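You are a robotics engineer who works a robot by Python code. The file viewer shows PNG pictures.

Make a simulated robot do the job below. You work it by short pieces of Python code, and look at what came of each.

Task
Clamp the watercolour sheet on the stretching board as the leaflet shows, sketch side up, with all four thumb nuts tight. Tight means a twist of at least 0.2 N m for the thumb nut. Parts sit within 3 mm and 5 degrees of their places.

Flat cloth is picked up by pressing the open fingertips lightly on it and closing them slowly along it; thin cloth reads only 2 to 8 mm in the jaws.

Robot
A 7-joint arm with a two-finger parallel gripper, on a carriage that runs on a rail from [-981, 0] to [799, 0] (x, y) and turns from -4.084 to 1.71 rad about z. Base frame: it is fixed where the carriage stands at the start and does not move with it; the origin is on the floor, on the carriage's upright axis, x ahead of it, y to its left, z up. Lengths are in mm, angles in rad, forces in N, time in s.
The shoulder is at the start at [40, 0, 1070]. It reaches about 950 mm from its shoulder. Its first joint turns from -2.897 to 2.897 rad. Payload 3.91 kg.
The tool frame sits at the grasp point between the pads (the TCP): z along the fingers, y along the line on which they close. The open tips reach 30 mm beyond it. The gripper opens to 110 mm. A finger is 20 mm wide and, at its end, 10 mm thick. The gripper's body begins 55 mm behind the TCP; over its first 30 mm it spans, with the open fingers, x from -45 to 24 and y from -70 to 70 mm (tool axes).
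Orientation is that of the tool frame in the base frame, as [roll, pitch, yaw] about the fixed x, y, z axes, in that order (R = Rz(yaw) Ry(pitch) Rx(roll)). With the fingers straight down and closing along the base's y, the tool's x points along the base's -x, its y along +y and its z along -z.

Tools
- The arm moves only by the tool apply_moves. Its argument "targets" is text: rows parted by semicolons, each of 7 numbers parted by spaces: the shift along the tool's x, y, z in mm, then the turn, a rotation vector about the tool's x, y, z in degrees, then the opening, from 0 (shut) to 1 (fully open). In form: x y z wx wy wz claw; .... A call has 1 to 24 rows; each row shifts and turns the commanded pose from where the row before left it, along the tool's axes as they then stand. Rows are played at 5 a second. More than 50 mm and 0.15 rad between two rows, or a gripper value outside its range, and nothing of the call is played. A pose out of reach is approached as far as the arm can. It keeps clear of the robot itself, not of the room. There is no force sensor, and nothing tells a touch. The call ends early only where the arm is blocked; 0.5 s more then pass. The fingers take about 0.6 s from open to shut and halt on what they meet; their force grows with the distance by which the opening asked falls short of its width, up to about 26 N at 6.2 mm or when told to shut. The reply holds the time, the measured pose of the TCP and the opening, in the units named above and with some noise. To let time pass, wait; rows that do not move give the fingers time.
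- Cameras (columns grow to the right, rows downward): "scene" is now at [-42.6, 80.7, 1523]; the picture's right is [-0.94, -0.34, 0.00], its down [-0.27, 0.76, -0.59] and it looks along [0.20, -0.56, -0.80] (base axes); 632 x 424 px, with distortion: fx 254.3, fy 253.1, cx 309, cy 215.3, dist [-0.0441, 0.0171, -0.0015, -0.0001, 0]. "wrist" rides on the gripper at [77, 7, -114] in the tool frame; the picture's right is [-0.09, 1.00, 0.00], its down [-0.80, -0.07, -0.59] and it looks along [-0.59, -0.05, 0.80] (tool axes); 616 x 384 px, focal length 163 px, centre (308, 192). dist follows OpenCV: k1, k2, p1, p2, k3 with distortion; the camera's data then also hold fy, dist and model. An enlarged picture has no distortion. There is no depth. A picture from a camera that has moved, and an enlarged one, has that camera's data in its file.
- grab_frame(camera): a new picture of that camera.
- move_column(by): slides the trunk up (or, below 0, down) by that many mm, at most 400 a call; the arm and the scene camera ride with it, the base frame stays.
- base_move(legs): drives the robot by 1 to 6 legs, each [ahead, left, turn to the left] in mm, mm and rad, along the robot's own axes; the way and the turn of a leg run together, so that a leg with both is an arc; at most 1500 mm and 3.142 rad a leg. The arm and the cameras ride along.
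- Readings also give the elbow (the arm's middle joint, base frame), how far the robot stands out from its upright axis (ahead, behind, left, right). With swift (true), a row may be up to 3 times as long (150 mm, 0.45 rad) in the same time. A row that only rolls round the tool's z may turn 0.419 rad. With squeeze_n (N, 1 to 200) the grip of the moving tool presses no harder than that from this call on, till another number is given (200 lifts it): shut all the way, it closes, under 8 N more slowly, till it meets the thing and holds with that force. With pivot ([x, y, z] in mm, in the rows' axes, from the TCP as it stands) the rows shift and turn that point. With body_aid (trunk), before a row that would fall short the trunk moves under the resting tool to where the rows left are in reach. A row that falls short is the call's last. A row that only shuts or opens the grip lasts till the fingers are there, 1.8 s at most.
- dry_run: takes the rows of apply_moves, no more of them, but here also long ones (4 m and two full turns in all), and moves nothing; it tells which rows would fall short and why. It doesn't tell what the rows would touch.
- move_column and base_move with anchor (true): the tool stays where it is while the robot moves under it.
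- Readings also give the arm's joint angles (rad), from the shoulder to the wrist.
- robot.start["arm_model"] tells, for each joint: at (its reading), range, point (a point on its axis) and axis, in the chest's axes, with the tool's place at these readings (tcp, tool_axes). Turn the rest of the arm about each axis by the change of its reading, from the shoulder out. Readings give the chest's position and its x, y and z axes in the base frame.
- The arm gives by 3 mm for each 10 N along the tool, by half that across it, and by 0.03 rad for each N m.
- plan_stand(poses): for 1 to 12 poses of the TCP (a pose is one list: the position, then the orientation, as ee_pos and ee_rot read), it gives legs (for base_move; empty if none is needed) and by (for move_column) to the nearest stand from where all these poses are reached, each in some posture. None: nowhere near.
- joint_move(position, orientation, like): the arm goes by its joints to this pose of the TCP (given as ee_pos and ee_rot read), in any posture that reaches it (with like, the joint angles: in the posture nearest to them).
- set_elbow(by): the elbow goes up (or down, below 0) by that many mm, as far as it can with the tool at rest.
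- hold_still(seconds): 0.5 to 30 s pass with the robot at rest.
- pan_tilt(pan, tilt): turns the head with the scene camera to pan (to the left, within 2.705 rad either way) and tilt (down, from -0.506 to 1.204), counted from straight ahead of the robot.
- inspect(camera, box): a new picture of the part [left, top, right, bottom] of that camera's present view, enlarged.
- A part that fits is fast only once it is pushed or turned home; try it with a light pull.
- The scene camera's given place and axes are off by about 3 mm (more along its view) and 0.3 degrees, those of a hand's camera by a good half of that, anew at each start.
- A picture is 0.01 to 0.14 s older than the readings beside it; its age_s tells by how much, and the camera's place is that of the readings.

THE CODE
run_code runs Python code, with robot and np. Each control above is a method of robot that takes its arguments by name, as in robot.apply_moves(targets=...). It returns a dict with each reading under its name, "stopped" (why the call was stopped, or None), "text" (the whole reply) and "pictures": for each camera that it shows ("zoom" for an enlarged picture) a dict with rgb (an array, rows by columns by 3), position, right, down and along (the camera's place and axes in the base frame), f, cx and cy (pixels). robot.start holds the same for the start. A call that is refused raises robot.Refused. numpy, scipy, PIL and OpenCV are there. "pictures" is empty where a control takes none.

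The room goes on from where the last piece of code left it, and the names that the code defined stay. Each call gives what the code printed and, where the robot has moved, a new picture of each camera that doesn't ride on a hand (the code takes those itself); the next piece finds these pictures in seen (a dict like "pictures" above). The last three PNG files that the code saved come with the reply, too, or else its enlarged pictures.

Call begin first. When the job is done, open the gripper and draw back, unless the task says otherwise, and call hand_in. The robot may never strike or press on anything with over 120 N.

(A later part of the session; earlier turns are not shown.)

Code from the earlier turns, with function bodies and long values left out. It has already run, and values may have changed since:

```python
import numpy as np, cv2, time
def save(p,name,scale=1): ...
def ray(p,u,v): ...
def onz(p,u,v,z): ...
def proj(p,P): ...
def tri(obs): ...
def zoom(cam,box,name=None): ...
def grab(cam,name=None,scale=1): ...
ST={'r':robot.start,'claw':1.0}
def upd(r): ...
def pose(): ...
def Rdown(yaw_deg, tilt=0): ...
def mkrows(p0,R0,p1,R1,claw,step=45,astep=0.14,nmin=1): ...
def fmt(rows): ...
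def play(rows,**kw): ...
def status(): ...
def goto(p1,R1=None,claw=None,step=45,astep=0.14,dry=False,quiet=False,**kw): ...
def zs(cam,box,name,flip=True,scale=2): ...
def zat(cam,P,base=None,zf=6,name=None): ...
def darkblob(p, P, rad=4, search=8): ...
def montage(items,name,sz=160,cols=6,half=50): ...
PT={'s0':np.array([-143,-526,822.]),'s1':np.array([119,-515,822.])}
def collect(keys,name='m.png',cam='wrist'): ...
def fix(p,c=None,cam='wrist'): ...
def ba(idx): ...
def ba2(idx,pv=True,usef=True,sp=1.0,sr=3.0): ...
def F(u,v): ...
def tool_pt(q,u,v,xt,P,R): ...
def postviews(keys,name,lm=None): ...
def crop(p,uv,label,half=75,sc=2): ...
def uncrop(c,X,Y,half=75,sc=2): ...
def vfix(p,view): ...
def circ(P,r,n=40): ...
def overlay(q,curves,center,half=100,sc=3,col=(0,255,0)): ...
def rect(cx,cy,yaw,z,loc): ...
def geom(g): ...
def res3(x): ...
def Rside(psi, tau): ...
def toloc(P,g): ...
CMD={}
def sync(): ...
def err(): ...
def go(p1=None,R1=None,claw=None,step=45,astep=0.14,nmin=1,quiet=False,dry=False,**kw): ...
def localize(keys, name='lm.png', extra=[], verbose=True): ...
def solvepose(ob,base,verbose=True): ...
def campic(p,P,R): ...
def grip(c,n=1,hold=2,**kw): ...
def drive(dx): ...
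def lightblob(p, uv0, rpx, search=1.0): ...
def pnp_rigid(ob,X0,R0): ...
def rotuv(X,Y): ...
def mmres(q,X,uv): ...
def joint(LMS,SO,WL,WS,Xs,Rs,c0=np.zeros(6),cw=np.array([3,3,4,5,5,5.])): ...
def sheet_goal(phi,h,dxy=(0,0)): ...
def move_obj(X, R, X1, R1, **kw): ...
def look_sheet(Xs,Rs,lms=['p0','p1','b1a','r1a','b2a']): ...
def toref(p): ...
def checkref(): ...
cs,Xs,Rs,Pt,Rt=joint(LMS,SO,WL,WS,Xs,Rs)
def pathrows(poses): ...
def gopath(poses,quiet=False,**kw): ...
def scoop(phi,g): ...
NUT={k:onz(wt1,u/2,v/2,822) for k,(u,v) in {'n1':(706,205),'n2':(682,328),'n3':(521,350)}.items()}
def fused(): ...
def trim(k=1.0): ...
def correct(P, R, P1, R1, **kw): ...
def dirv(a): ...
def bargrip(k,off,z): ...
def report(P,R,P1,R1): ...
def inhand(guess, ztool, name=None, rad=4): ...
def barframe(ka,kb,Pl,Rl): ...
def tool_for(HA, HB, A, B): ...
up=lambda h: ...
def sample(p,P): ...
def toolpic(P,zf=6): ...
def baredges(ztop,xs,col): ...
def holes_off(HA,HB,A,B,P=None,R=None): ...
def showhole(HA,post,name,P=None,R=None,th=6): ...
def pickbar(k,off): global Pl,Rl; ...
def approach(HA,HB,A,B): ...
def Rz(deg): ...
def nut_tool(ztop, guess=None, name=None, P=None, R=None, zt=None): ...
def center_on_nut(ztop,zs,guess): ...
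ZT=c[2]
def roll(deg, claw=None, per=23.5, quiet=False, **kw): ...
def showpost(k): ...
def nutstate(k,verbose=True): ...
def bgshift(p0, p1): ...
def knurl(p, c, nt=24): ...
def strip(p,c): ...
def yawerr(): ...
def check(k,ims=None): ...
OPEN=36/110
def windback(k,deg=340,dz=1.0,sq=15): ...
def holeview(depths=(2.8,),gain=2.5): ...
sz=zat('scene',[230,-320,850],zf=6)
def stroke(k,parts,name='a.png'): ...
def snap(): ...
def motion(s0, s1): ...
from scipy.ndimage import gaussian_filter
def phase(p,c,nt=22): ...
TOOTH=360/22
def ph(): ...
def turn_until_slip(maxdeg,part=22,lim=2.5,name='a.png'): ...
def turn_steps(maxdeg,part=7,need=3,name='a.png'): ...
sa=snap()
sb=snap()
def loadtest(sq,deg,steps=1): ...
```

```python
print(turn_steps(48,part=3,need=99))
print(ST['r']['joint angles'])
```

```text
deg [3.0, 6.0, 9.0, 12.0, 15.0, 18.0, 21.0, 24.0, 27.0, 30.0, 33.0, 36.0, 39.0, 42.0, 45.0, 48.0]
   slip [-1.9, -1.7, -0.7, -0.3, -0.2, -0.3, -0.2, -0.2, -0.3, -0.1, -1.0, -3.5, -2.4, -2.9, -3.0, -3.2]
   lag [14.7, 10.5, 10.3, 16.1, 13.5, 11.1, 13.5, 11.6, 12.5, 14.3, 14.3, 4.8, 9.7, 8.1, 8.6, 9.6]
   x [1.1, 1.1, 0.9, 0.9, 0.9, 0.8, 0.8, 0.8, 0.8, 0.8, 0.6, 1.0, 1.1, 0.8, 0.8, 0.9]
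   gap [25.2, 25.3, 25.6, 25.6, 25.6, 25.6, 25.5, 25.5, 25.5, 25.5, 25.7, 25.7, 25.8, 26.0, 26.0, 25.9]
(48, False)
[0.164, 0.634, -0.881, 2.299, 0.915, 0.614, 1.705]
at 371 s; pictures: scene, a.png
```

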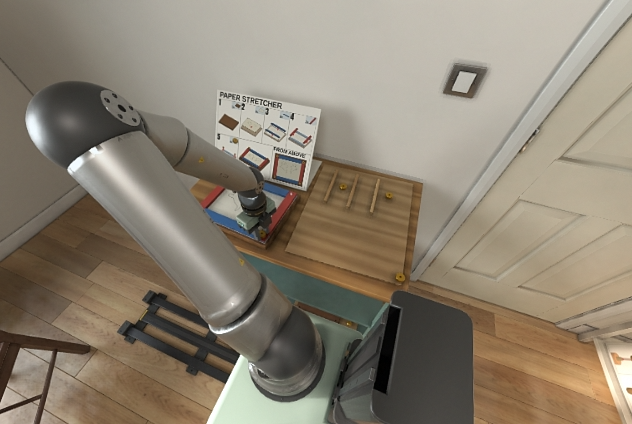

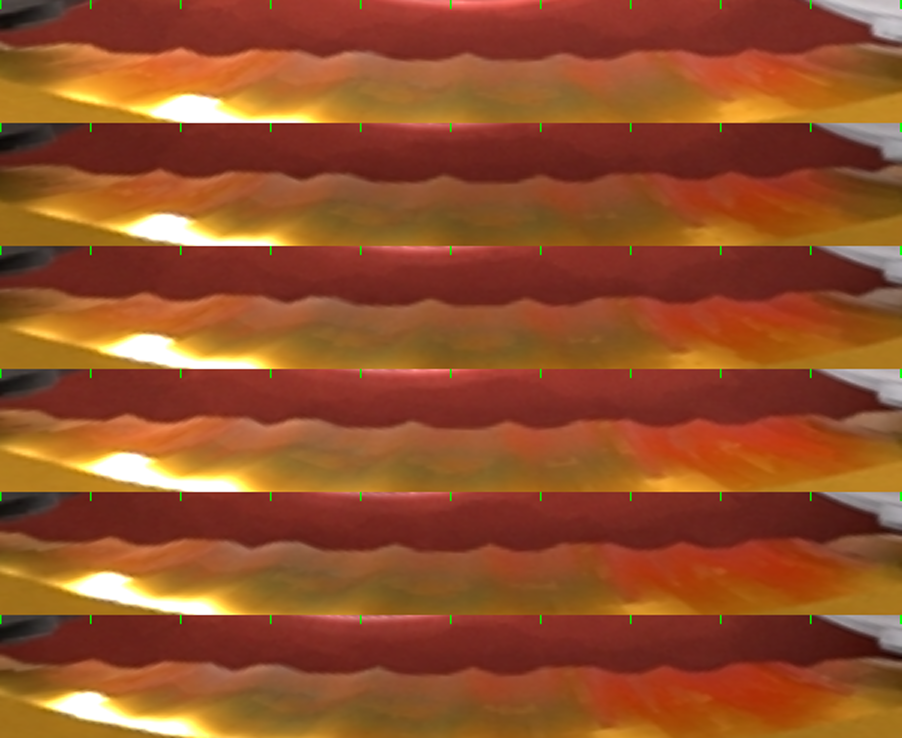

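```python
sa=snap();grip(OPEN,1,hold=3);sb=snap();print('release',motion(sa,sb))
save(holeview((2.0,2.8)),'b.png',1)
go(CMD['p']+up(25),step=10,quiet=True);go(CMD['p']+up(35),quiet=True)
def yaw_now(): return np.degrees(np.arctan2(CMD['R'][1,0],CMD['R'][0,0]))
print(yaw_now());roll(-(180-yaw_now()))
go([60,-480,935],Rdown(180),quiet=True);trim(0.7)
go([NUT['n2'][0],NUT['n2'][1],885],Rdown(180),claw=42/110)
c=center_on_nut(822,[858,841],NUT['n2'])
sz=zat('scene',[330,-410,850],zf=4);save(sz,'c.png',2)
```

```text
t 372.2 gap 36.1
release (array([-0.03, -0.21, -0.17, -0.21,  0.79,  8.58]), 131, np.float64(0.5693832258265807))
-19.000000000000032
t 376.7 pos [ 211.7 -298.4  930.2] err [ 0.18  0.18 -0.81] [-0.4 -0.   1.6] gap 36.1 q [ 0.7   0.3  -0.24  2.28  0.13  0.57 -1.06]
t 379.6 pos [  33.5 -623.1  884.3] err [ 0.56 -0.77 -0.7 ] [ 3.6 -4.   0.6] gap 41.7 q [ 1.33  0.89 -0.26  1.35  0.26  0.94 -1.67]
Traceback (most recent call last):
  File "code81", line 9, in <module>
    c=center_on_nut(822,[858,841],NUT['n2'])
  File "code63", line 18, in center_on_nut
    P,R=fused();c,p=nut_tool(ztop,guess,P=P,R=R);N=P+R@c;print('  nut in tool',c,'world',N);guess=N
                                                     ~^~
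ValueError: matmul: Input operand 1 does not have enough dimensions (has 0, gufunc core with signature (n?,k),(k,m?)->(n?,m?) requires 1)
at 380 s; pictures: scene, b.png
```

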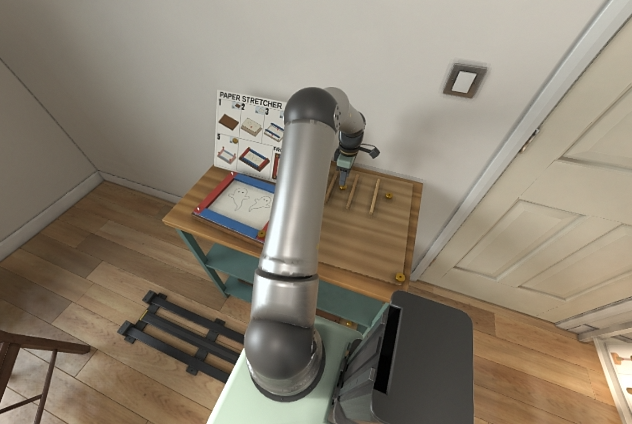

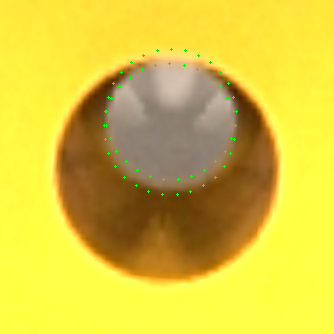

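```python
P,R=fused();g=R.T@(NUT['n2']-P);p=toolpic(g);save(overlay(p,[circ(g,3.3),circ(g,12.7,80)],g,130,2),'a.png')
w=grab('wrist','b.png',1)
sz=zat('scene',[330,-410,850],zf=4);save(sz,'c.png',2)
```

```text
at 380 s; pictures: a.png, b.png, c.png
```

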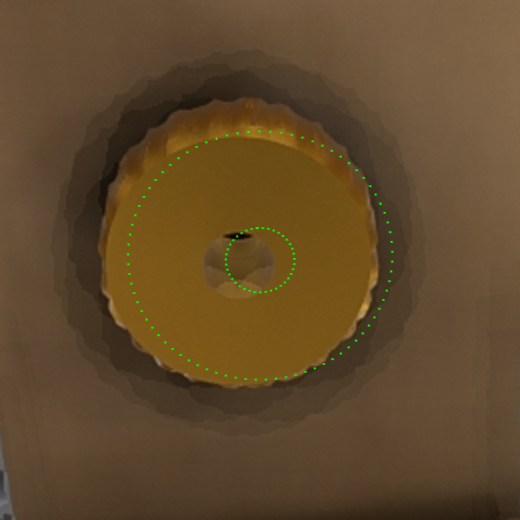

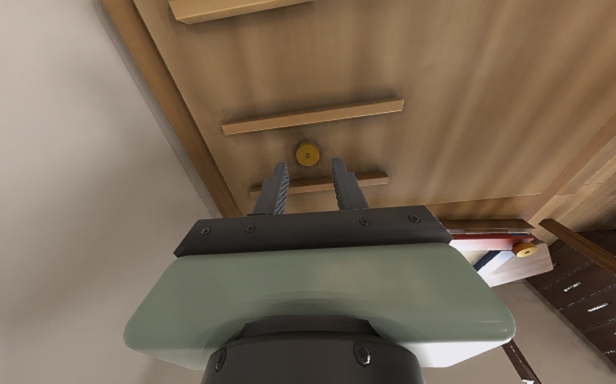

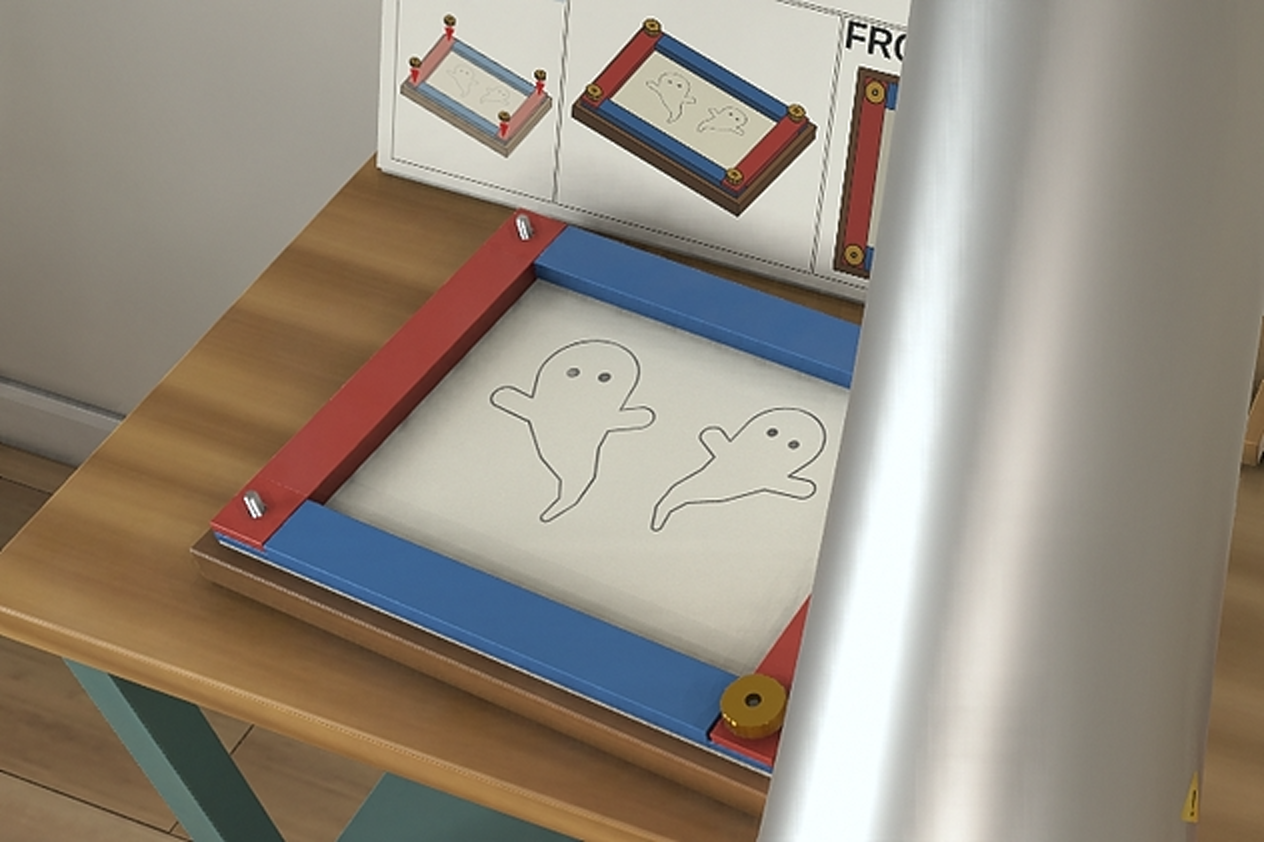

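```python
def fitnut(p,g,search=5):
    S=0.1;n=int((15+search)/S);ax=np.arange(-n,n+1)*S;X,Y=np.meshgrid(ax,ax,indexing='ij')
    im=np.log(sample(p,np.c_[g[0]+X.ravel(),g[1]+Y.ravel(),0*X.ravel()+g[2]]).reshape(len(ax),len(ax),3)+15)
    gx=gaussian_filter(im,(1.5,1.5,0),order=(1,0,0));gy=gaussian_filter(im,(1.5,1.5,0),order=(0,1,0))
    def score(C):
        tot=0
        for r,a,wt in[(3.3,np.linspace(0,2*np.pi,60,endpoint=False),1.0),(12.7,np.linspace(-1.1,1.1,40),0.6)]:
            I=np.round((C[:,0,None]+r*np.cos(a))/S).astype(int)+n;J=np.round((C[:,1,None]+r*np.sin(a))/S).astype(int)+n
            rg=np.linalg.norm(gx[I,J]*np.cos(a)[:,None]+gy[I,J]*np.sin(a)[:,None],axis=2);tot=tot+wt*np.sqrt(rg).mean(1)
        return tot
    a=np.arange(-search,search+.01,0.2);C=np.stack(np.meshgrid(a,a),-1).reshape(-1,2);b=C[score(C).argmax()]
    a=np.arange(-0.3,0.31,0.03);C=b+np.stack(np.meshgrid(a,a),-1).reshape(-1,2);s=score(C);w=np.exp((s-s.max())/s.max()*100)
    return g+np.r_[(C*w[:,None]).sum(0)/w.sum(),0]
def nut_tool(ztop,guess=None,name=None,P=None,R=None,zt=None):
    if zt is None:
        if P is None:P,R=fused()
        g=R.T@(np.array([guess[0],guess[1],ztop])-P)
    else: g=np.array([0,0,zt])
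    p=toolpic(g);c=fitnut(p,g,6 if zt is None else 3)
    if name: save(overlay(p,[circ(c,3.3),circ(c,12.7,80)],c,130,2),name)
    return c,p
c=center_on_nut(822,[858,841],NUT['n2'])
```

```text
nut in tool [-0.04 -1.8  62.5 ] world [  33.3  -624.44  821.99]
t 380.9 pos [  32.7 -623.4  857. ] err [-0.43  0.59 -1.5 ] [ 1.6 -4.   0.6] gap 41.7 q [ 1.34  0.93 -0.25  1.35  0.27  0.89 -1.67]
  nut in tool [ 0.36 -1.36 35.81] world [  32.77 -624.43  822.  ]
t 382.0 pos [  33.6 -625.8  842. ] err [ 0.77 -0.48  0.32] [ 1.6 -4.   0.6] gap 41.7 q [ 1.35  0.96 -0.25  1.34  0.27  0.87 -1.67]
  nut in tool [-0.25  0.51 19.81] world [  33.92 -624.58  822.  ] tilt [2.85 1.33]
at 382 s; pictures: scene, a.png
```

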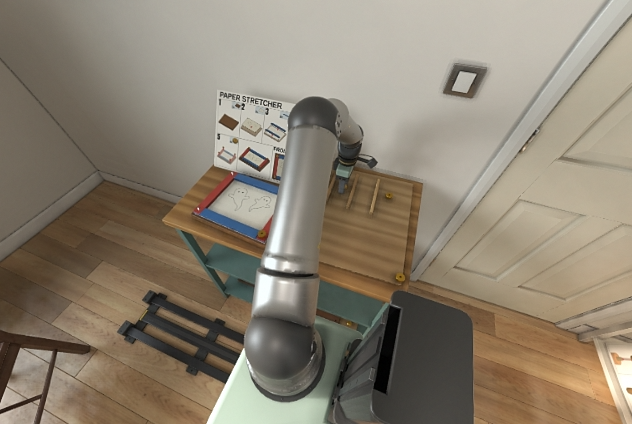

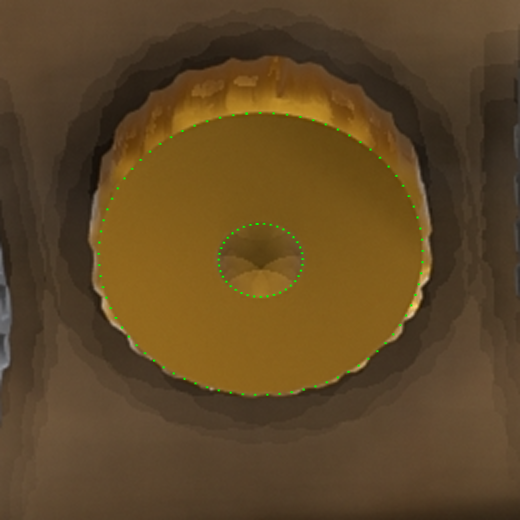

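```python
def takenut(c):
    global ZT
    grip(30/110,2,hold=1);grip(0,1,hold=5,squeeze_n=15)
    ZT=c[2]
    go(CMD['p']+[0,0,20],step=6,quiet=True);go(CMD['p']+[0,10,65],step=25,quiet=True)
    print('held',nut_tool(0,zt=ZT,name='b.png')[0])
def overpost(k,y0=300):
    go(PT[k]+up(14+ZT+36),Rdown(180));trim(0.5);go(PT[k]+up(14+ZT+36),Rdown(180),quiet=True)
    ims=[showpost(k)[0]]
    roll(-(y0-180)/2,quiet=True);ims.append(showpost(k)[0])
    roll(-(y0-180)/2);ims.append(showpost(k)[0])
    save(np.hstack(ims),'a.png')
takenut(c)
go([60,-450,935],Rdown(180),quiet=True);go([430,-470,930],Rdown(180),quiet=True)
overpost('p3')
sz=zat('scene',[430,-500,900],zf=3);save(sz,'c.png',1)
```

```text
t 382.9 gap 30.0
t 384.5 gap 25.7
held [-0.24  0.11 19.81]
t 391.2 pos [ 456.1 -516.9  917.9] err [ 1.52  1.38 -0.37] [ 0.6 -4.   0.6] gap 25.7 q [ 0.74  1.05 -0.22  0.91  0.21  1.19 -0.93]
t 393.9 pos [ 454.3 -518.5  918. ] err [-0.28 -0.22 -0.27] [-3.7  4.3 -0.8] gap 25.7 q [ 0.9   1.06  0.15  0.9  -0.15  1.2  -2.86]
at 394 s; pictures: scene, b.png, a.png, c.png
```

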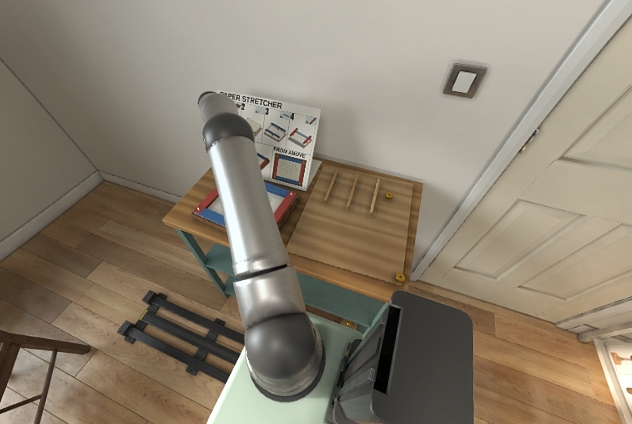

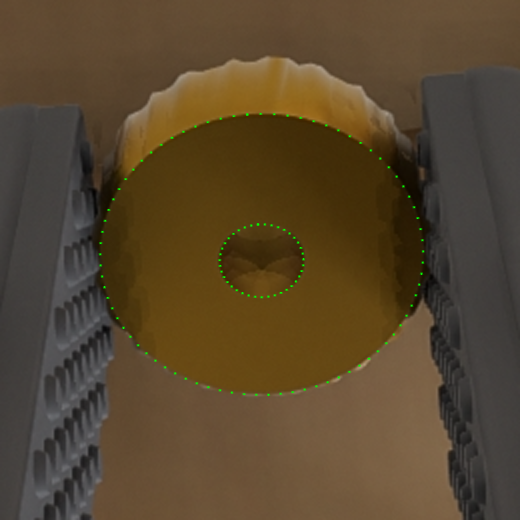

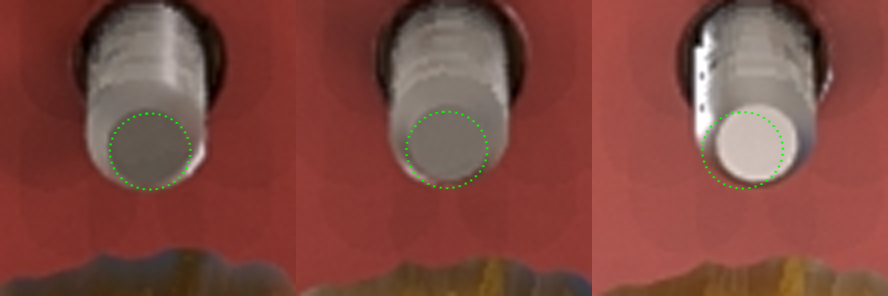

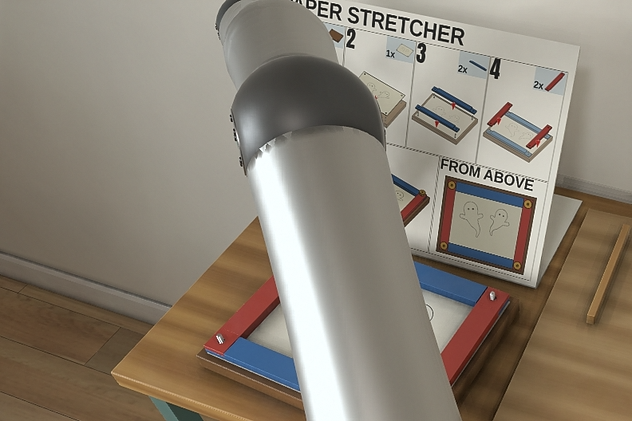

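```python
def seat(k):
    d,p=nutstate(k);go(CMD['p']-d*[0.7,0.7,1]+up(10),step=10,quiet=True)
    d,p=nutstate(k);go(CMD['p']-d*[0.6,0.6,1]+up(3),step=3,quiet=True)
    d,p=nutstate(k);go(CMD['p']-d*[0.5,0.5,0.6]+up(0.6*1.5),step=3,quiet=True)
    d,p=nutstate(k);h=d[2]
    go(CMD['p']-d*[0.4,0.4,0]+up(-h-2),step=1,quiet=True);d,p=nutstate(k)
    if d[2]>-0.3: print('not entering');return False
    go(CMD['p']-up(3),step=1,quiet=True);d,p=nutstate(k)
    if d[2]>-3: print('not entering');return False
    for i in range(4):
        go(CMD['p']-up(1),quiet=True);d,p2=nutstate(k);print('    ',bgshift(p,p2));p=p2
    return True
roll(10,quiet=True)
print(seat('p3'))
save(holeview((7,)),'a.png',1)
```

```text
nut bottom - tip [-1.1  -0.39 36.25] in tool [-0.16  0.13] z err 0.25 tilt [-4.4 -1. ]
   nut bottom - tip [-0.63 -0.39  9.31] in tool [-0.15  0.13] z err -0.43 tilt [-4.9 -1.1]
   nut bottom - tip [-0.01  1.61  2.13] in tool [-0.15  0.13] z err -1.3 tilt [-4.  -0.7]
   nut bottom - tip [0.33 0.27 2.02] in tool [-0.15  0.13] z err -1.03 tilt [-4.4 -1. ]
   nut bottom - tip [ 1.34 -0.31 -1.62] in tool [-0.15  0.12] z err -0.65 tilt [-4.  -1.3]
   nut bottom - tip [ 0.32 -0.83 -4.87] in tool [-0.16  0.13] z err -0.9 tilt [-4.3 -1.3]
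   nut bottom - tip [ 0.61 -0.42 -5.35] in tool [-0.16  0.13] z err -0.38 tilt [-4.9 -1.2]
     [-0.18  2.07]
   nut bottom - tip [-1.02 -0.16 -6.77] in tool [-0.16  0.13] z err -0.8 tilt [-5.1 -1.6]
     [-1.39  3.02]
   nut bottom - tip [-0.26 -0.73 -7.85] in tool [-0.11  0.13] z err -0.88 tilt [-2.9 -2.4]
     [-2.59  1.66]
   nut bottom - tip [-0.25 -0.7  -7.87] in tool [-0.13  0.14] z err 0.1 tilt [-3.6 -1.1]
     [-0.02  0.35]
True
at 401 s; pictures: scene, a.png
```

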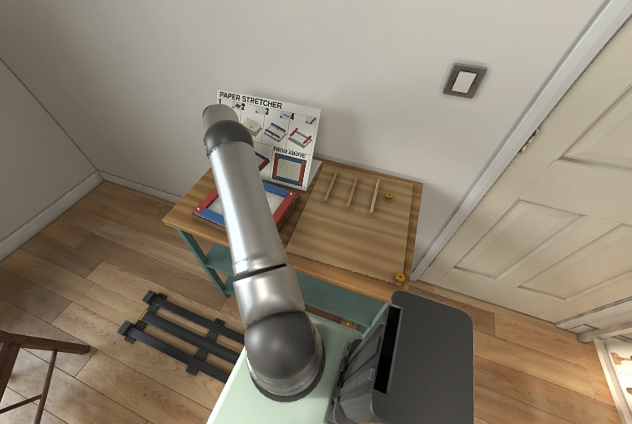

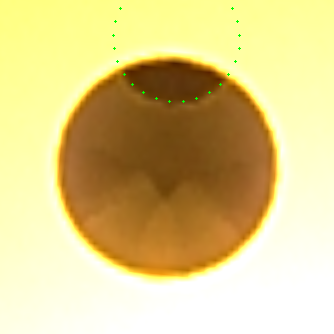

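```python
def rundown(k,n=4,deg=330):
    ims=[]
    for i in range(n):
        r=roll(deg,quiet=True);check(k)
        if r['stopped']: break
        grip(OPEN,1,hold=2);ims.append(holeview((2.3,4,6)))
        obs=[]
        for d in (0,-deg/2,-deg/2):
            if d: roll(d,quiet=True)
            c,p=nut_tool(0,zt=ZT);obs.append((CMD['R']@np.r_[c[:2],0],c[:2]))
        off=np.mean([o[0] for o in obs],0);print('  free nut in tool',[o[1] for o in obs],'mean world',off)
        dz=1.0 if i else 0.3
        go(CMD['p']+off*[0.5,0.5,0]-up(dz),quiet=True)
        grip(29/110,1,hold=1);grip(0,1,hold=4,squeeze_n=15)
    save(np.hstack(ims),'a.png')
rundown('p3')
check('p3')
```

```text
yaw -40 lag -6.0 nut-tip [ 0.08  0.48 -8.52] in tool [-0.19  0.11] z err -0.6 gap 25.7 q7 2.669
t 405.4 gap 35.9
  free nut in tool [array([-0.51,  0.02]), array([ 0.52, -0.08]), array([-0.56, -0.18])] mean world [-0.26  0.43  0.  ]
t 411.1 gap 28.5
t 412.5 gap 25.6
   yaw -40 lag 0.2 nut-tip [ 0.74  0.03 -9.17] in tool [-0.29  0.12] z err -0.9 gap 25.6 q7 2.653
t 416.9 gap 35.5
  free nut in tool [array([0.33, 0.05]), array([0.74, 1.08]), array([-0.23,  0.15])] mean world [0.15 0.38 0.  ]
t 422.7 gap 28.5
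t 424.1 gap 25.8
   yaw -40 lag -4.1 nut-tip [  0.4    0.22 -10.56] in tool [0.29 0.15] z err -1.3 gap 25.8 q7 2.653
t 428.5 gap 35.6
  free nut in tool [array([0.76, 0.27]), array([0.57, 0.53]), array([0.1 , 0.17])] mean world [ 0.13 -0.03  0.  ]
t 434.5 gap 28.7
t 435.8 gap 25.7
   yaw -40 lag -6.3 nut-tip [ -0.22   0.33 -11.65] in tool [-0.01  0.12] z err -1.4 gap 25.7 q7 2.651
t 440.2 gap 35.3
  free nut in tool [array([0.02, 0.34]), array([1.36, 0.22]), array([0.35, 1.09])] mean world [-0.57  0.09  0.  ]
t 445.9 gap 28.5
t 447.3 gap 25.8
   yaw -71 lag -9.0 nut-tip [  0.18  -0.29 -11.56] in tool [-0.23  0.15] z err -0.3 gap 25.8 q7 -2.697
at 447 s; pictures: scene, a.png
```

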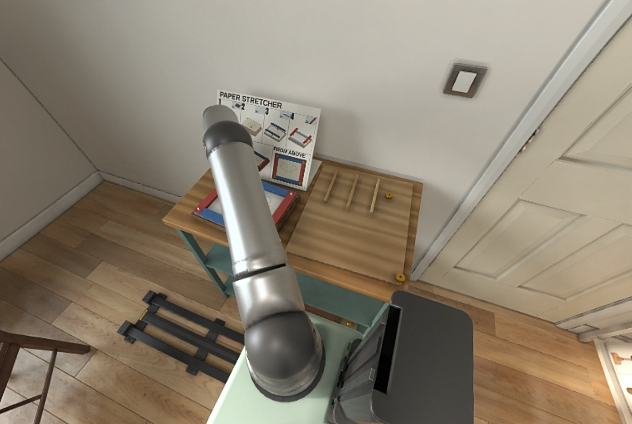

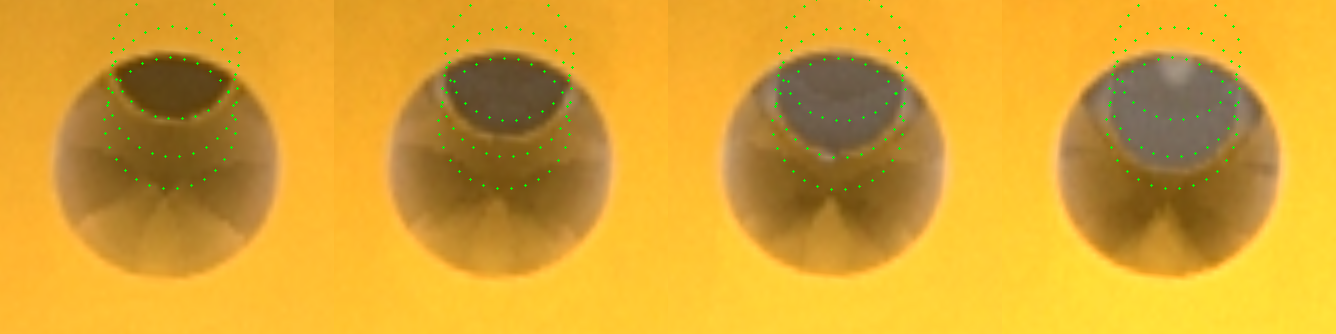

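```python
grip(0,1,hold=3,squeeze_n=200)
roll(150);print(turn_steps(180,part=7,need=3))
print(ST['r']['joint angles'])
```

```text
t 448.2 gap 25.6
t 450.1 pos [ 455.5 -518.8  870.5] err [ 0.18 -0.55 -0.5 ] [ 2.8  4.2 -5.5] gap 25.6 q [ 0.67  1.14 -0.38  0.91  0.37  1.15 -0.3 ]
   deg [7.0, 14.0, 21.0, 28.0, 35.0, 42.0, 49.0, 56.0, 63.0, 70.0, 77.0, 84.0, 91.0, 98.0, 105.0, 112.0, 119.0, 126.0, 133.0, 140.0]
   slip [0.0, -0.0, 0.0, 0.1, 0.1, -0.0, -0.0, -0.1, -0.4, -0.2, -0.4, -0.4, -0.4, -0.6, -0.7, -0.4, -3.6, -7.3, -8.1, -7.5]
   lag [0.1, -4.7, 1.6, 3.5, 0.4, -2.5, 7.2, 0.3, 2.0, 0.5, 2.3, 1.7, 2.9, 2.8, 3.5, 4.0, 1.8, 5.7, -4.9, 1.3]
   x [-0.2, -0.3, -0.3, -0.3, -0.3, -0.3, -0.3, -0.3, -0.3, -0.3, -0.3, -0.2, -0.1, -0.2, -0.3, -0.3, -0.3, -0.1, -0.1, -0.3]
   gap [25.6, 25.6, 25.6, 25.6, 25.6, 25.6, 25.6, 25.6, 25.6, 25.6, 25.6, 25.6, 25.6, 25.4, 25.4, 25.4, 25.8, 26.0, 26.1, 25.6]
(140, True)
[0.527, 1.225, -0.77, 0.915, 0.761, 1.236, 1.986]
at 461 s; pictures: scene, a.png
```

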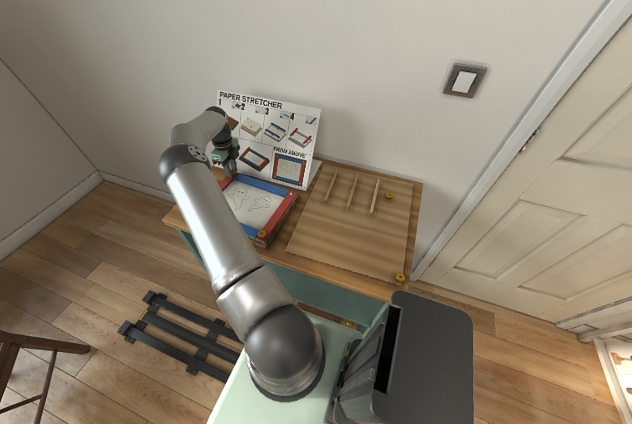

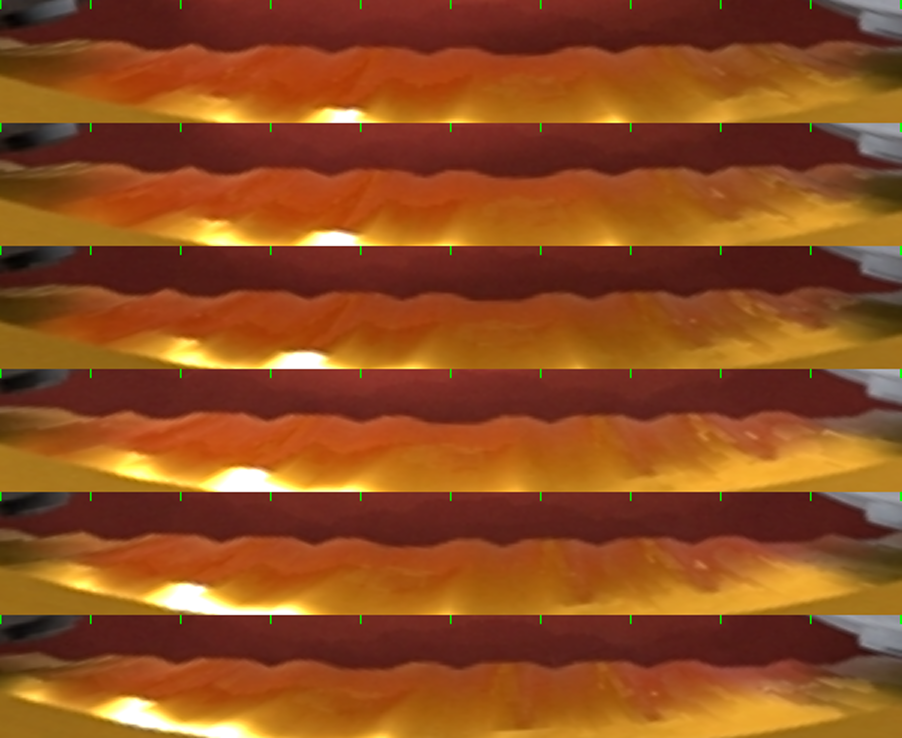

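```python
print(turn_steps(9,part=3,need=99))
sa=snap();l1=yawerr();grip(OPEN,1,hold=3);sb=snap();print('release',motion(sa,sb),l1,yawerr())
save(holeview((2.0,2.8)),'b.png',1)
loadtest(200,5,2);loadtest(200,5,2)
save(holeview((2.0,2.8)),'b.png',1)
```

```text
deg [3.0, 6.0, 9.0]
   slip [-2.7, -2.9, -1.9]
   lag [4.4, 2.5, 10.8]
   x [-0.4, -0.6, -0.6]
   gap [25.3, 25.7, 25.7]
(9, False)
t 463.6 gap 35.5
release (array([-0.38, -1.11, -0.13, -0.22, -3.37, 12.96]), 146, np.float64(0.6226903537894455)) 3.672502793415856 -6.546284897683768
t 464.9 gap 28.3
t 466.3 gap 25.7
t 468.9 gap 35.7
sq 200 turn 5 grip shift -0.1 slip -3.8 on release -0.5 gap 25.9 lag 0.7 -> -8.9 spring [-0.07 -0.17 -0.31 -1.38  1.54  8.7 ] 141 0.41 dq [ 0.  0. -1.  0.  2.  0.  9.]
t 470.2 gap 28.8
t 471.6 gap 25.8
t 474.3 gap 36.0
sq 200 turn 5 grip shift 0.0 slip -4.0 on release -0.5 gap 26.0 lag 0.5 -> -9.2 spring [-0.06 -0.08 -0.39 -0.62  1.09  8.12] 168 0.31 dq [0. 0. 0. 0. 0. 2. 9.]
at 475 s; pictures: scene, a.png, b.png
```

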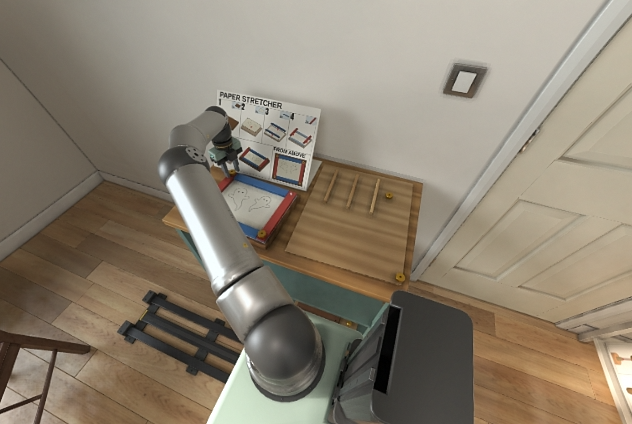

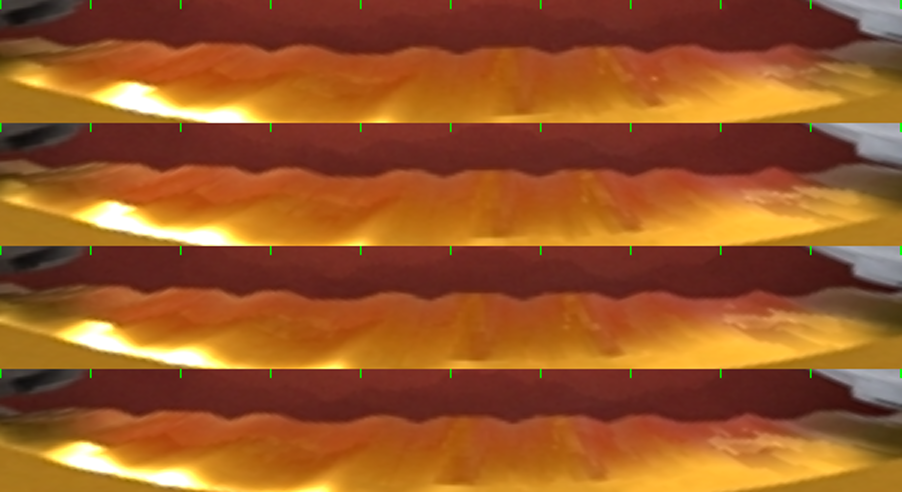

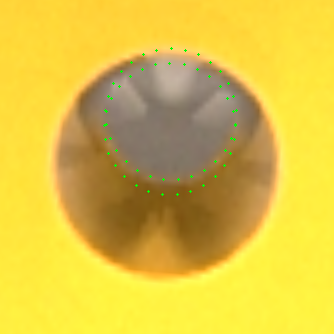

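```python
def leave():
    go(CMD['p']+up(25),step=10,quiet=True);go(CMD['p']+up(35),quiet=True)
    y=yaw_now();y=y if y<135 else y-360
    roll(-(180-y),quiet=True);trim(0.7)
print(yaw_now());leave()
go([430,-460,935],Rdown(180),quiet=True);go([60,-460,935],Rdown(180),quiet=True)
go([NUT['n3'][0],NUT['n3'][1],915],Rdown(180),claw=42/110,quiet=True);trim(0.7)
go([NUT['n3'][0],NUT['n3'][1],885],Rdown(180))
c=center_on_nut(822,[858,841],NUT['n3'])
sz=zat('scene',[330,-410,850],zf=4);save(sz,'c.png',2)
```

```text
-19.00000000000003
t 484.4 pos [-141.  -638.9  886.6] err [-0.19  1.34  1.6 ] [ 0.6 -0.  -5.6] gap 42.2 q [ 1.62  0.97 -0.26  1.21  0.26  0.99 -1.92]
  nut in tool [-0.45 -2.44 64.48] world [-140.65 -640.81  822.  ]
t 485.6 pos [-141.3 -641.4  857.7] err [-0.92  1.29  1.18] [ 0.6 -0.  -5.6] gap 42.2 q [ 1.63  1.02 -0.25  1.2   0.26  0.95 -1.92]
  nut in tool [-0.21  0.21 34.81] world [-141.76 -641.15  822.  ]
t 486.4 pos [-140.6 -640.2  841.1] err [-0.43  2.28  0.39] [ 0.6  2.  -5.6] gap 42.2 q [ 1.63  1.04 -0.25  1.2   0.27  0.93 -1.92]
  nut in tool [ 0.06 -0.09 19.58] world [-140.77 -640.48  822.  ] tilt [-1.28  0.11]
at 486 s; pictures: scene, a.png, c.png
```

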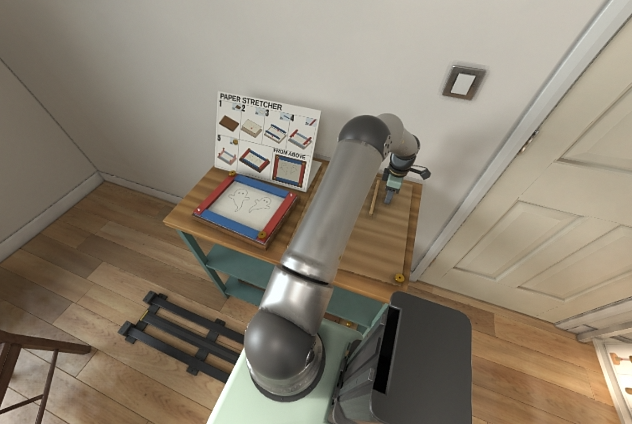

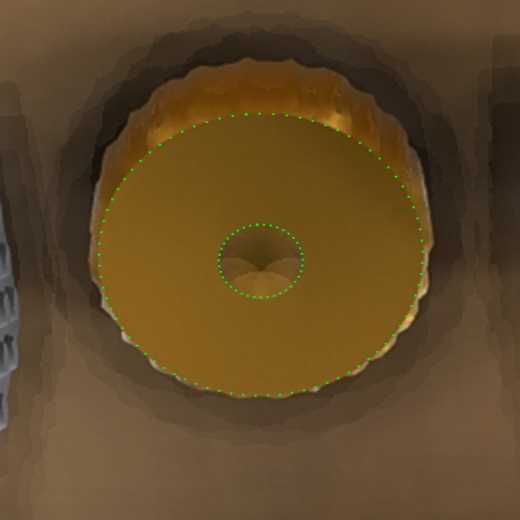

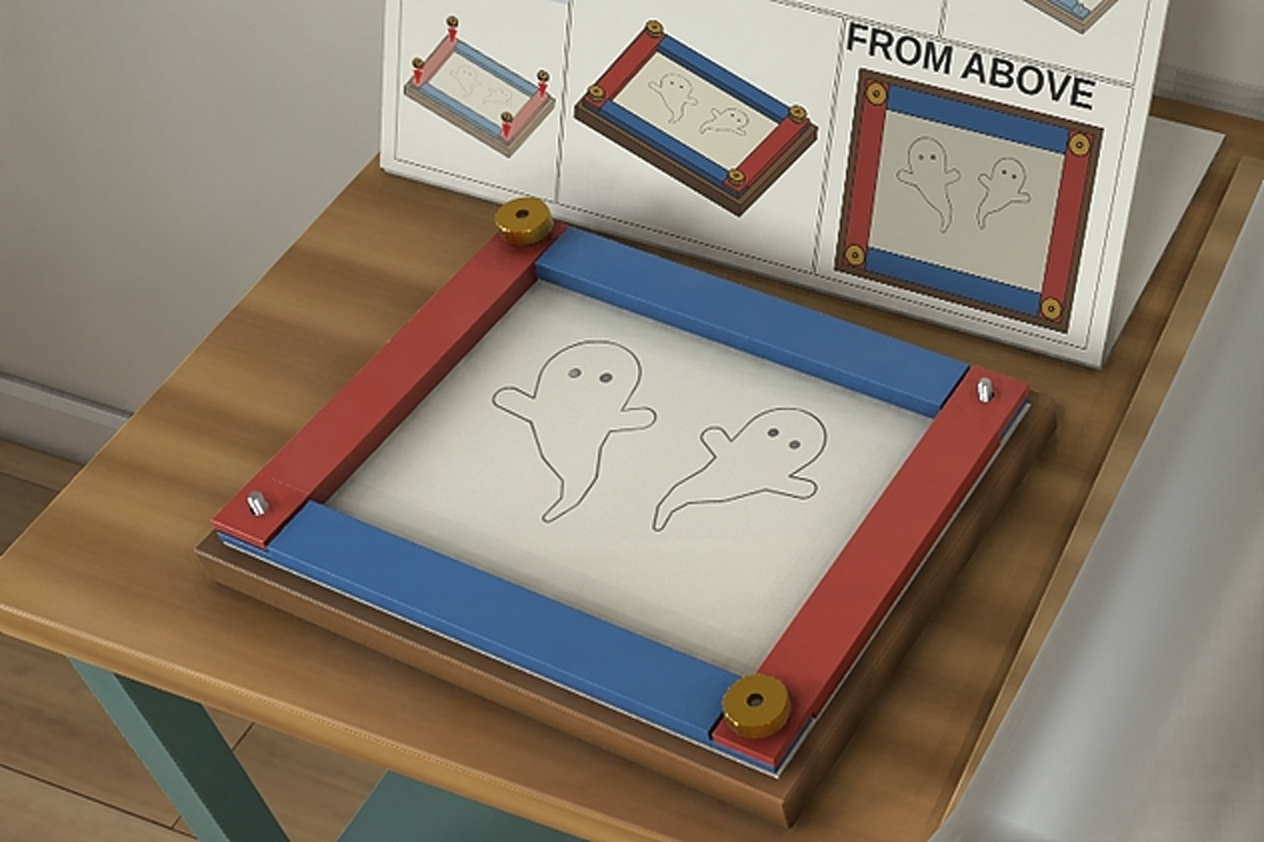

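```python
ims=[]
for k in ['p1','p2']:
    p=zat('scene',PT[k]);ims.append(crop(p,np.round(proj(fix(p,cs),PT[k]-up(12))),k,70,4))
save(np.hstack(ims),'c.png')
takenut(c)
go([0,-480,935],Rdown(180),quiet=True);go([170,-480,930],Rdown(180),quiet=True)
overpost('p2',275)
```

```text
t 487.2 gap 30.1
t 488.8 gap 25.9
held [-0.09  0.05 19.58]
t 494.3 pos [ 194.5 -495.5  918.4] err [-0.91  2.03  0.36] [-1.6  1.   3.6] gap 25.9 q [ 0.99  0.65 -0.25  1.72  0.21  0.8  -1.34]
t 496.6 pos [ 195.3 -498.9  917.8] err [-0.11 -1.37 -0.24] [-2.6 -4.8  1.5] gap 25.9 q [ 1.28  0.65  0.15  1.72 -0.12  0.78 -2.74]
at 497 s; pictures: scene, c.png, b.png, a.png
```

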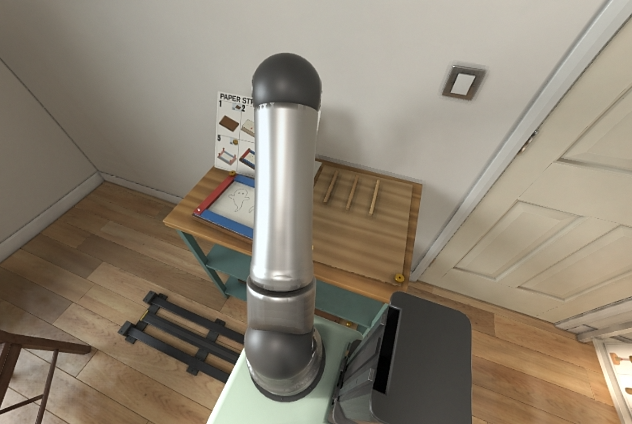

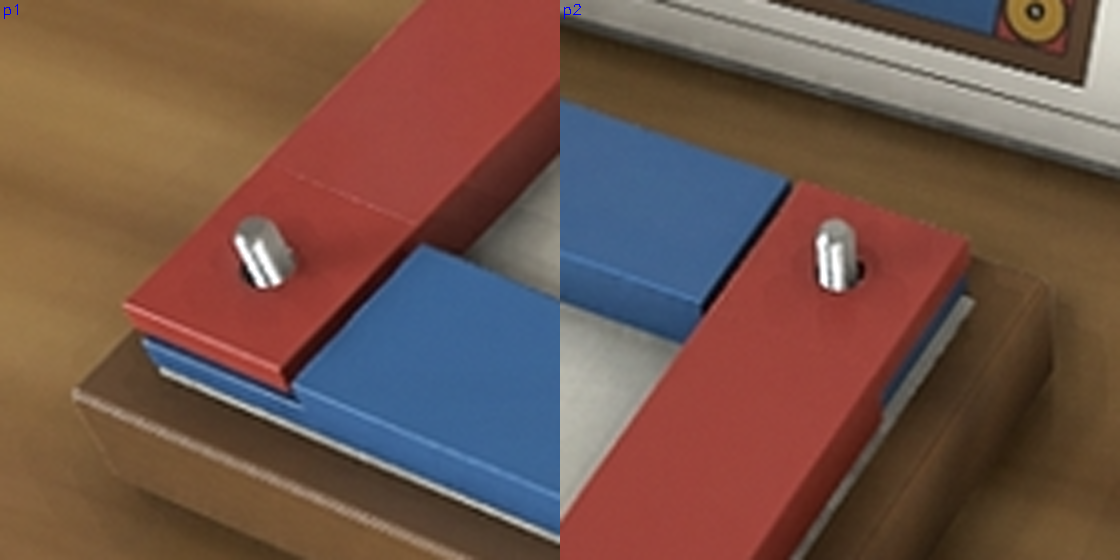

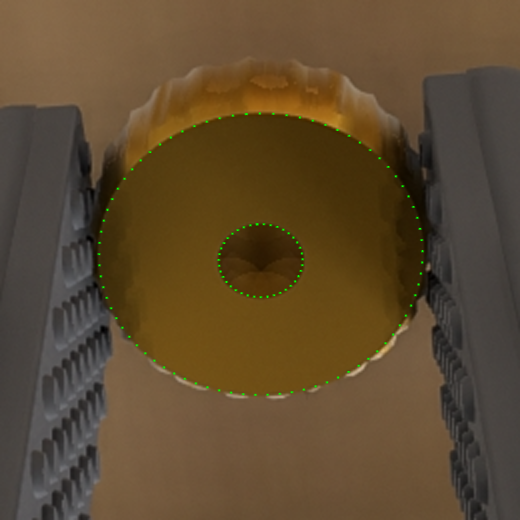

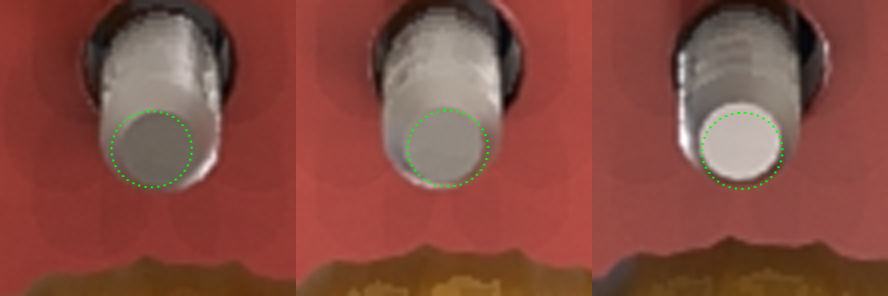

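```python
ok=seat('p2');save(holeview((7,)),'b.png',1)
if ok: rundown('p2');check('p2')
```

```text
nut bottom - tip [-0.44 -0.84 35.96] in tool [-0.06  0.07] z err -0.04 tilt [ 4.9 -2. ]
   nut bottom - tip [-0.27  0.34  9.39] in tool [-0.05  0.06] z err -0.66 tilt [-4.  -1.6]
   nut bottom - tip [ 0.34 -0.96  3.69] in tool [-0.05  0.06] z err 0.03 tilt [-2.7 -1.6]
   nut bottom - tip [0.36 0.43 1.76] in tool [-0.05  0.06] z err -0.59 tilt [-3.2 -1.9]
   nut bottom - tip [-0.14  0.62 -0.77] in tool [-0.05  0.06] z err 0.64 tilt [-3.8 -1.7]
   nut bottom - tip [-0.57  0.74 -3.99] in tool [-0.05  0.06] z err 0.42 tilt [-3.4 -1.9]
   nut bottom - tip [ 0.97  0.89 -5.14] in tool [-0.04  0.06] z err 0.27 tilt [-2.9 -1.2]
     [-0.26  2.48]
   nut bottom - tip [ 0.64  0.59 -7.04] in tool [-0.04  0.06] z err -0.63 tilt [-3.  -1.9]
     [-0.25  2.89]
   nut bottom - tip [ 0.15  0.11 -7.04] in tool [0.12 0.09] z err 0.37 tilt [-3.9 -1.3]
     [0.25 5.17]
   nut bottom - tip [ 0.1   0.14 -7.06] in tool [0.1 0.1] z err 1.35 tilt [-3.8 -1.6]
     [0.07 0.52]
   yaw -55 lag -1.3 nut-tip [-1.08  0.9  -8.68] in tool [0.07 0.13] z err -0.3 gap 25.8 q7 2.159
t 507.3 gap 35.8
  free nut in tool [array([-0.12,  0.43]), array([0.04, 0.13]), array([-0.  ,  0.06])] mean world [-0.12 -0.02  0.  ]
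t 512.4 gap 29.1
t 513.8 gap 25.9
   yaw -55 lag -3.6 nut-tip [-0.31 -0.24 -9.26] in tool [0.56 0.13] z err -0.6 gap 25.7 q7 2.157
t 518.2 gap 35.6
  free nut in tool [array([0.54, 0.11]), array([0.67, 0.11]), array([0.84, 0.76])] mean world [-0.19 -0.25  0.  ]
t 523.7 gap 28.8
t 525.1 gap 25.9
   yaw -56 lag -9.4 nut-tip [ 0.59  0.04 -9.24] in tool [0.1 0.1] z err 0.5 gap 25.8 q7 2.168
t 529.5 gap 35.7
  free nut in tool [array([0.6 , 0.15]), array([-0.44, -0.06]), array([0.63, 0.07])] mean world [ 0.1  -0.55  0.  ]
t 535.4 gap 28.7
t 536.8 gap 25.4
   yaw -55 lag -6.3 nut-tip [ -0.32   0.08 -11.63] in tool [0.18 0.11] z err -0.9 gap 25.4 q7 2.155
t 541.4 gap 35.7
  free nut in tool [array([0.34, 0.1 ]), array([0.46, 0.92]), array([ 0.  , -0.07])] mean world [0.3  0.14 0.  ]
t 547.4 gap 28.8
t 548.8 gap 25.5
   yaw -85 lag -4.7 nut-tip [ -0.15   0.2  -11.47] in tool [-0.62  0.1 ] z err 0.2 gap 25.5 q7 -2.754
at 549 s; pictures: scene, b.png, a.png
```

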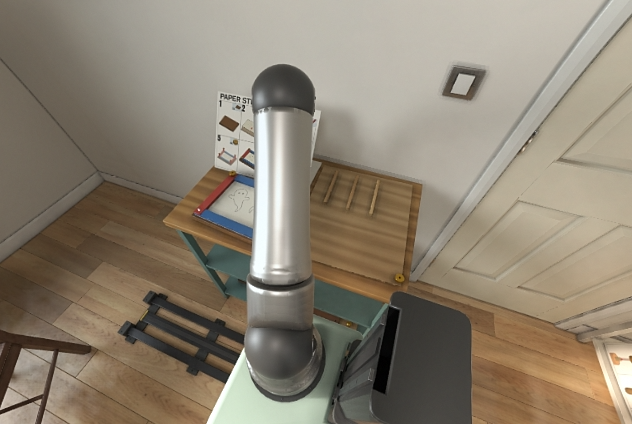

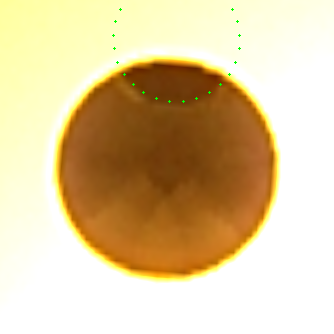

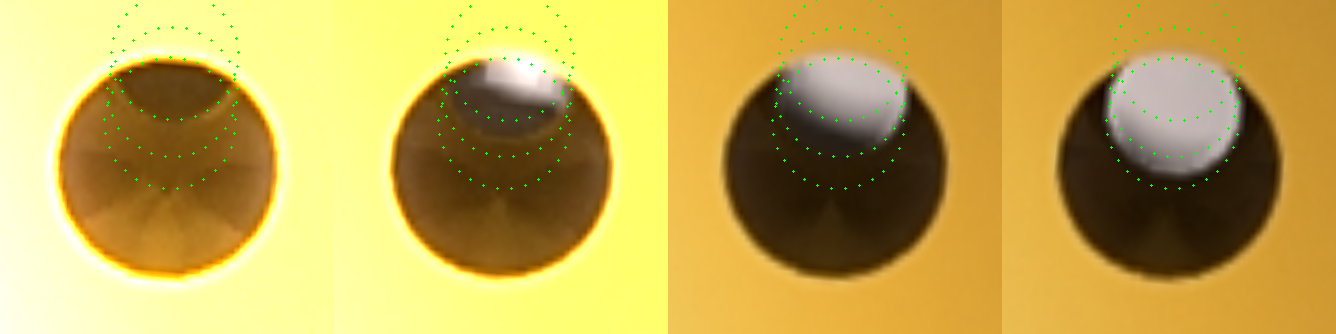

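```python
grip(0,1,hold=3,squeeze_n=200)
roll(140);print(turn_steps(180,part=7,need=3))
print(turn_steps(12,part=3,need=99))
sa=snap();l1=yawerr();grip(OPEN,1,hold=3);sb=snap();print('release',motion(sa,sb),l1,yawerr())
save(holeview((2.0,2.8)),'b.png',1);print(ST['r']['joint angles'])
```

```text
t 549.7 gap 25.2
t 551.3 pos [ 195.6 -497.8  869.7] err [-0.01 -0.62 -0.63] [-3.1 -2.5 -4.2] gap 25.2 q [ 0.8   0.79 -0.51  1.73  0.53  0.76 -0.8 ]
   deg [7.0, 14.0, 21.0, 28.0, 35.0, 42.0, 49.0, 56.0, 63.0, 70.0, 77.0, 84.0, 91.0, 98.0, 105.0]
   slip [0.1, -0.1, 0.0, 0.0, -0.3, -0.0, -0.0, -0.1, -0.4, -0.8, -0.5, -0.9, -6.9, -7.2, -8.0]
   lag [-5.9, 1.7, -3.0, -4.4, -2.0, 0.5, -1.4, 1.8, 1.2, -2.9, 6.6, 3.6, -1.0, -0.9, -10.1]
   x [-0.7, -0.6, -0.6, -0.6, -0.6, -0.6, -0.6, -0.6, -0.6, -0.7, -0.7, -0.7, -0.7, -0.7, -0.6]
   gap [25.2, 25.2, 25.2, 25.2, 25.2, 25.2, 25.2, 25.2, 25.2, 25.2, 25.5, 25.5, 25.8, 25.8, 25.7]
(105, True)
   deg [3.0, 6.0, 9.0, 12.0]
   slip [-3.6, -2.4, -3.5, -1.4]
   lag [-4.2, 1.3, 0.5, 9.0]
   x [-0.5, -0.5, -0.4, -0.4]
   gap [25.4, 25.4, 25.4, 25.4]
(12, False)
t 562.8 gap 35.4
release (array([-0.01, -0.05, -0.03, -0.63,  0.09,  2.39]), 170, np.float64(0.2901136991936193)) -3.758472803785 -5.420895900812768
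[0.545, 0.967, -0.911, 1.726, 0.932, 0.946, 0.981]
at 563 s; pictures: scene, a.png, b.png
```

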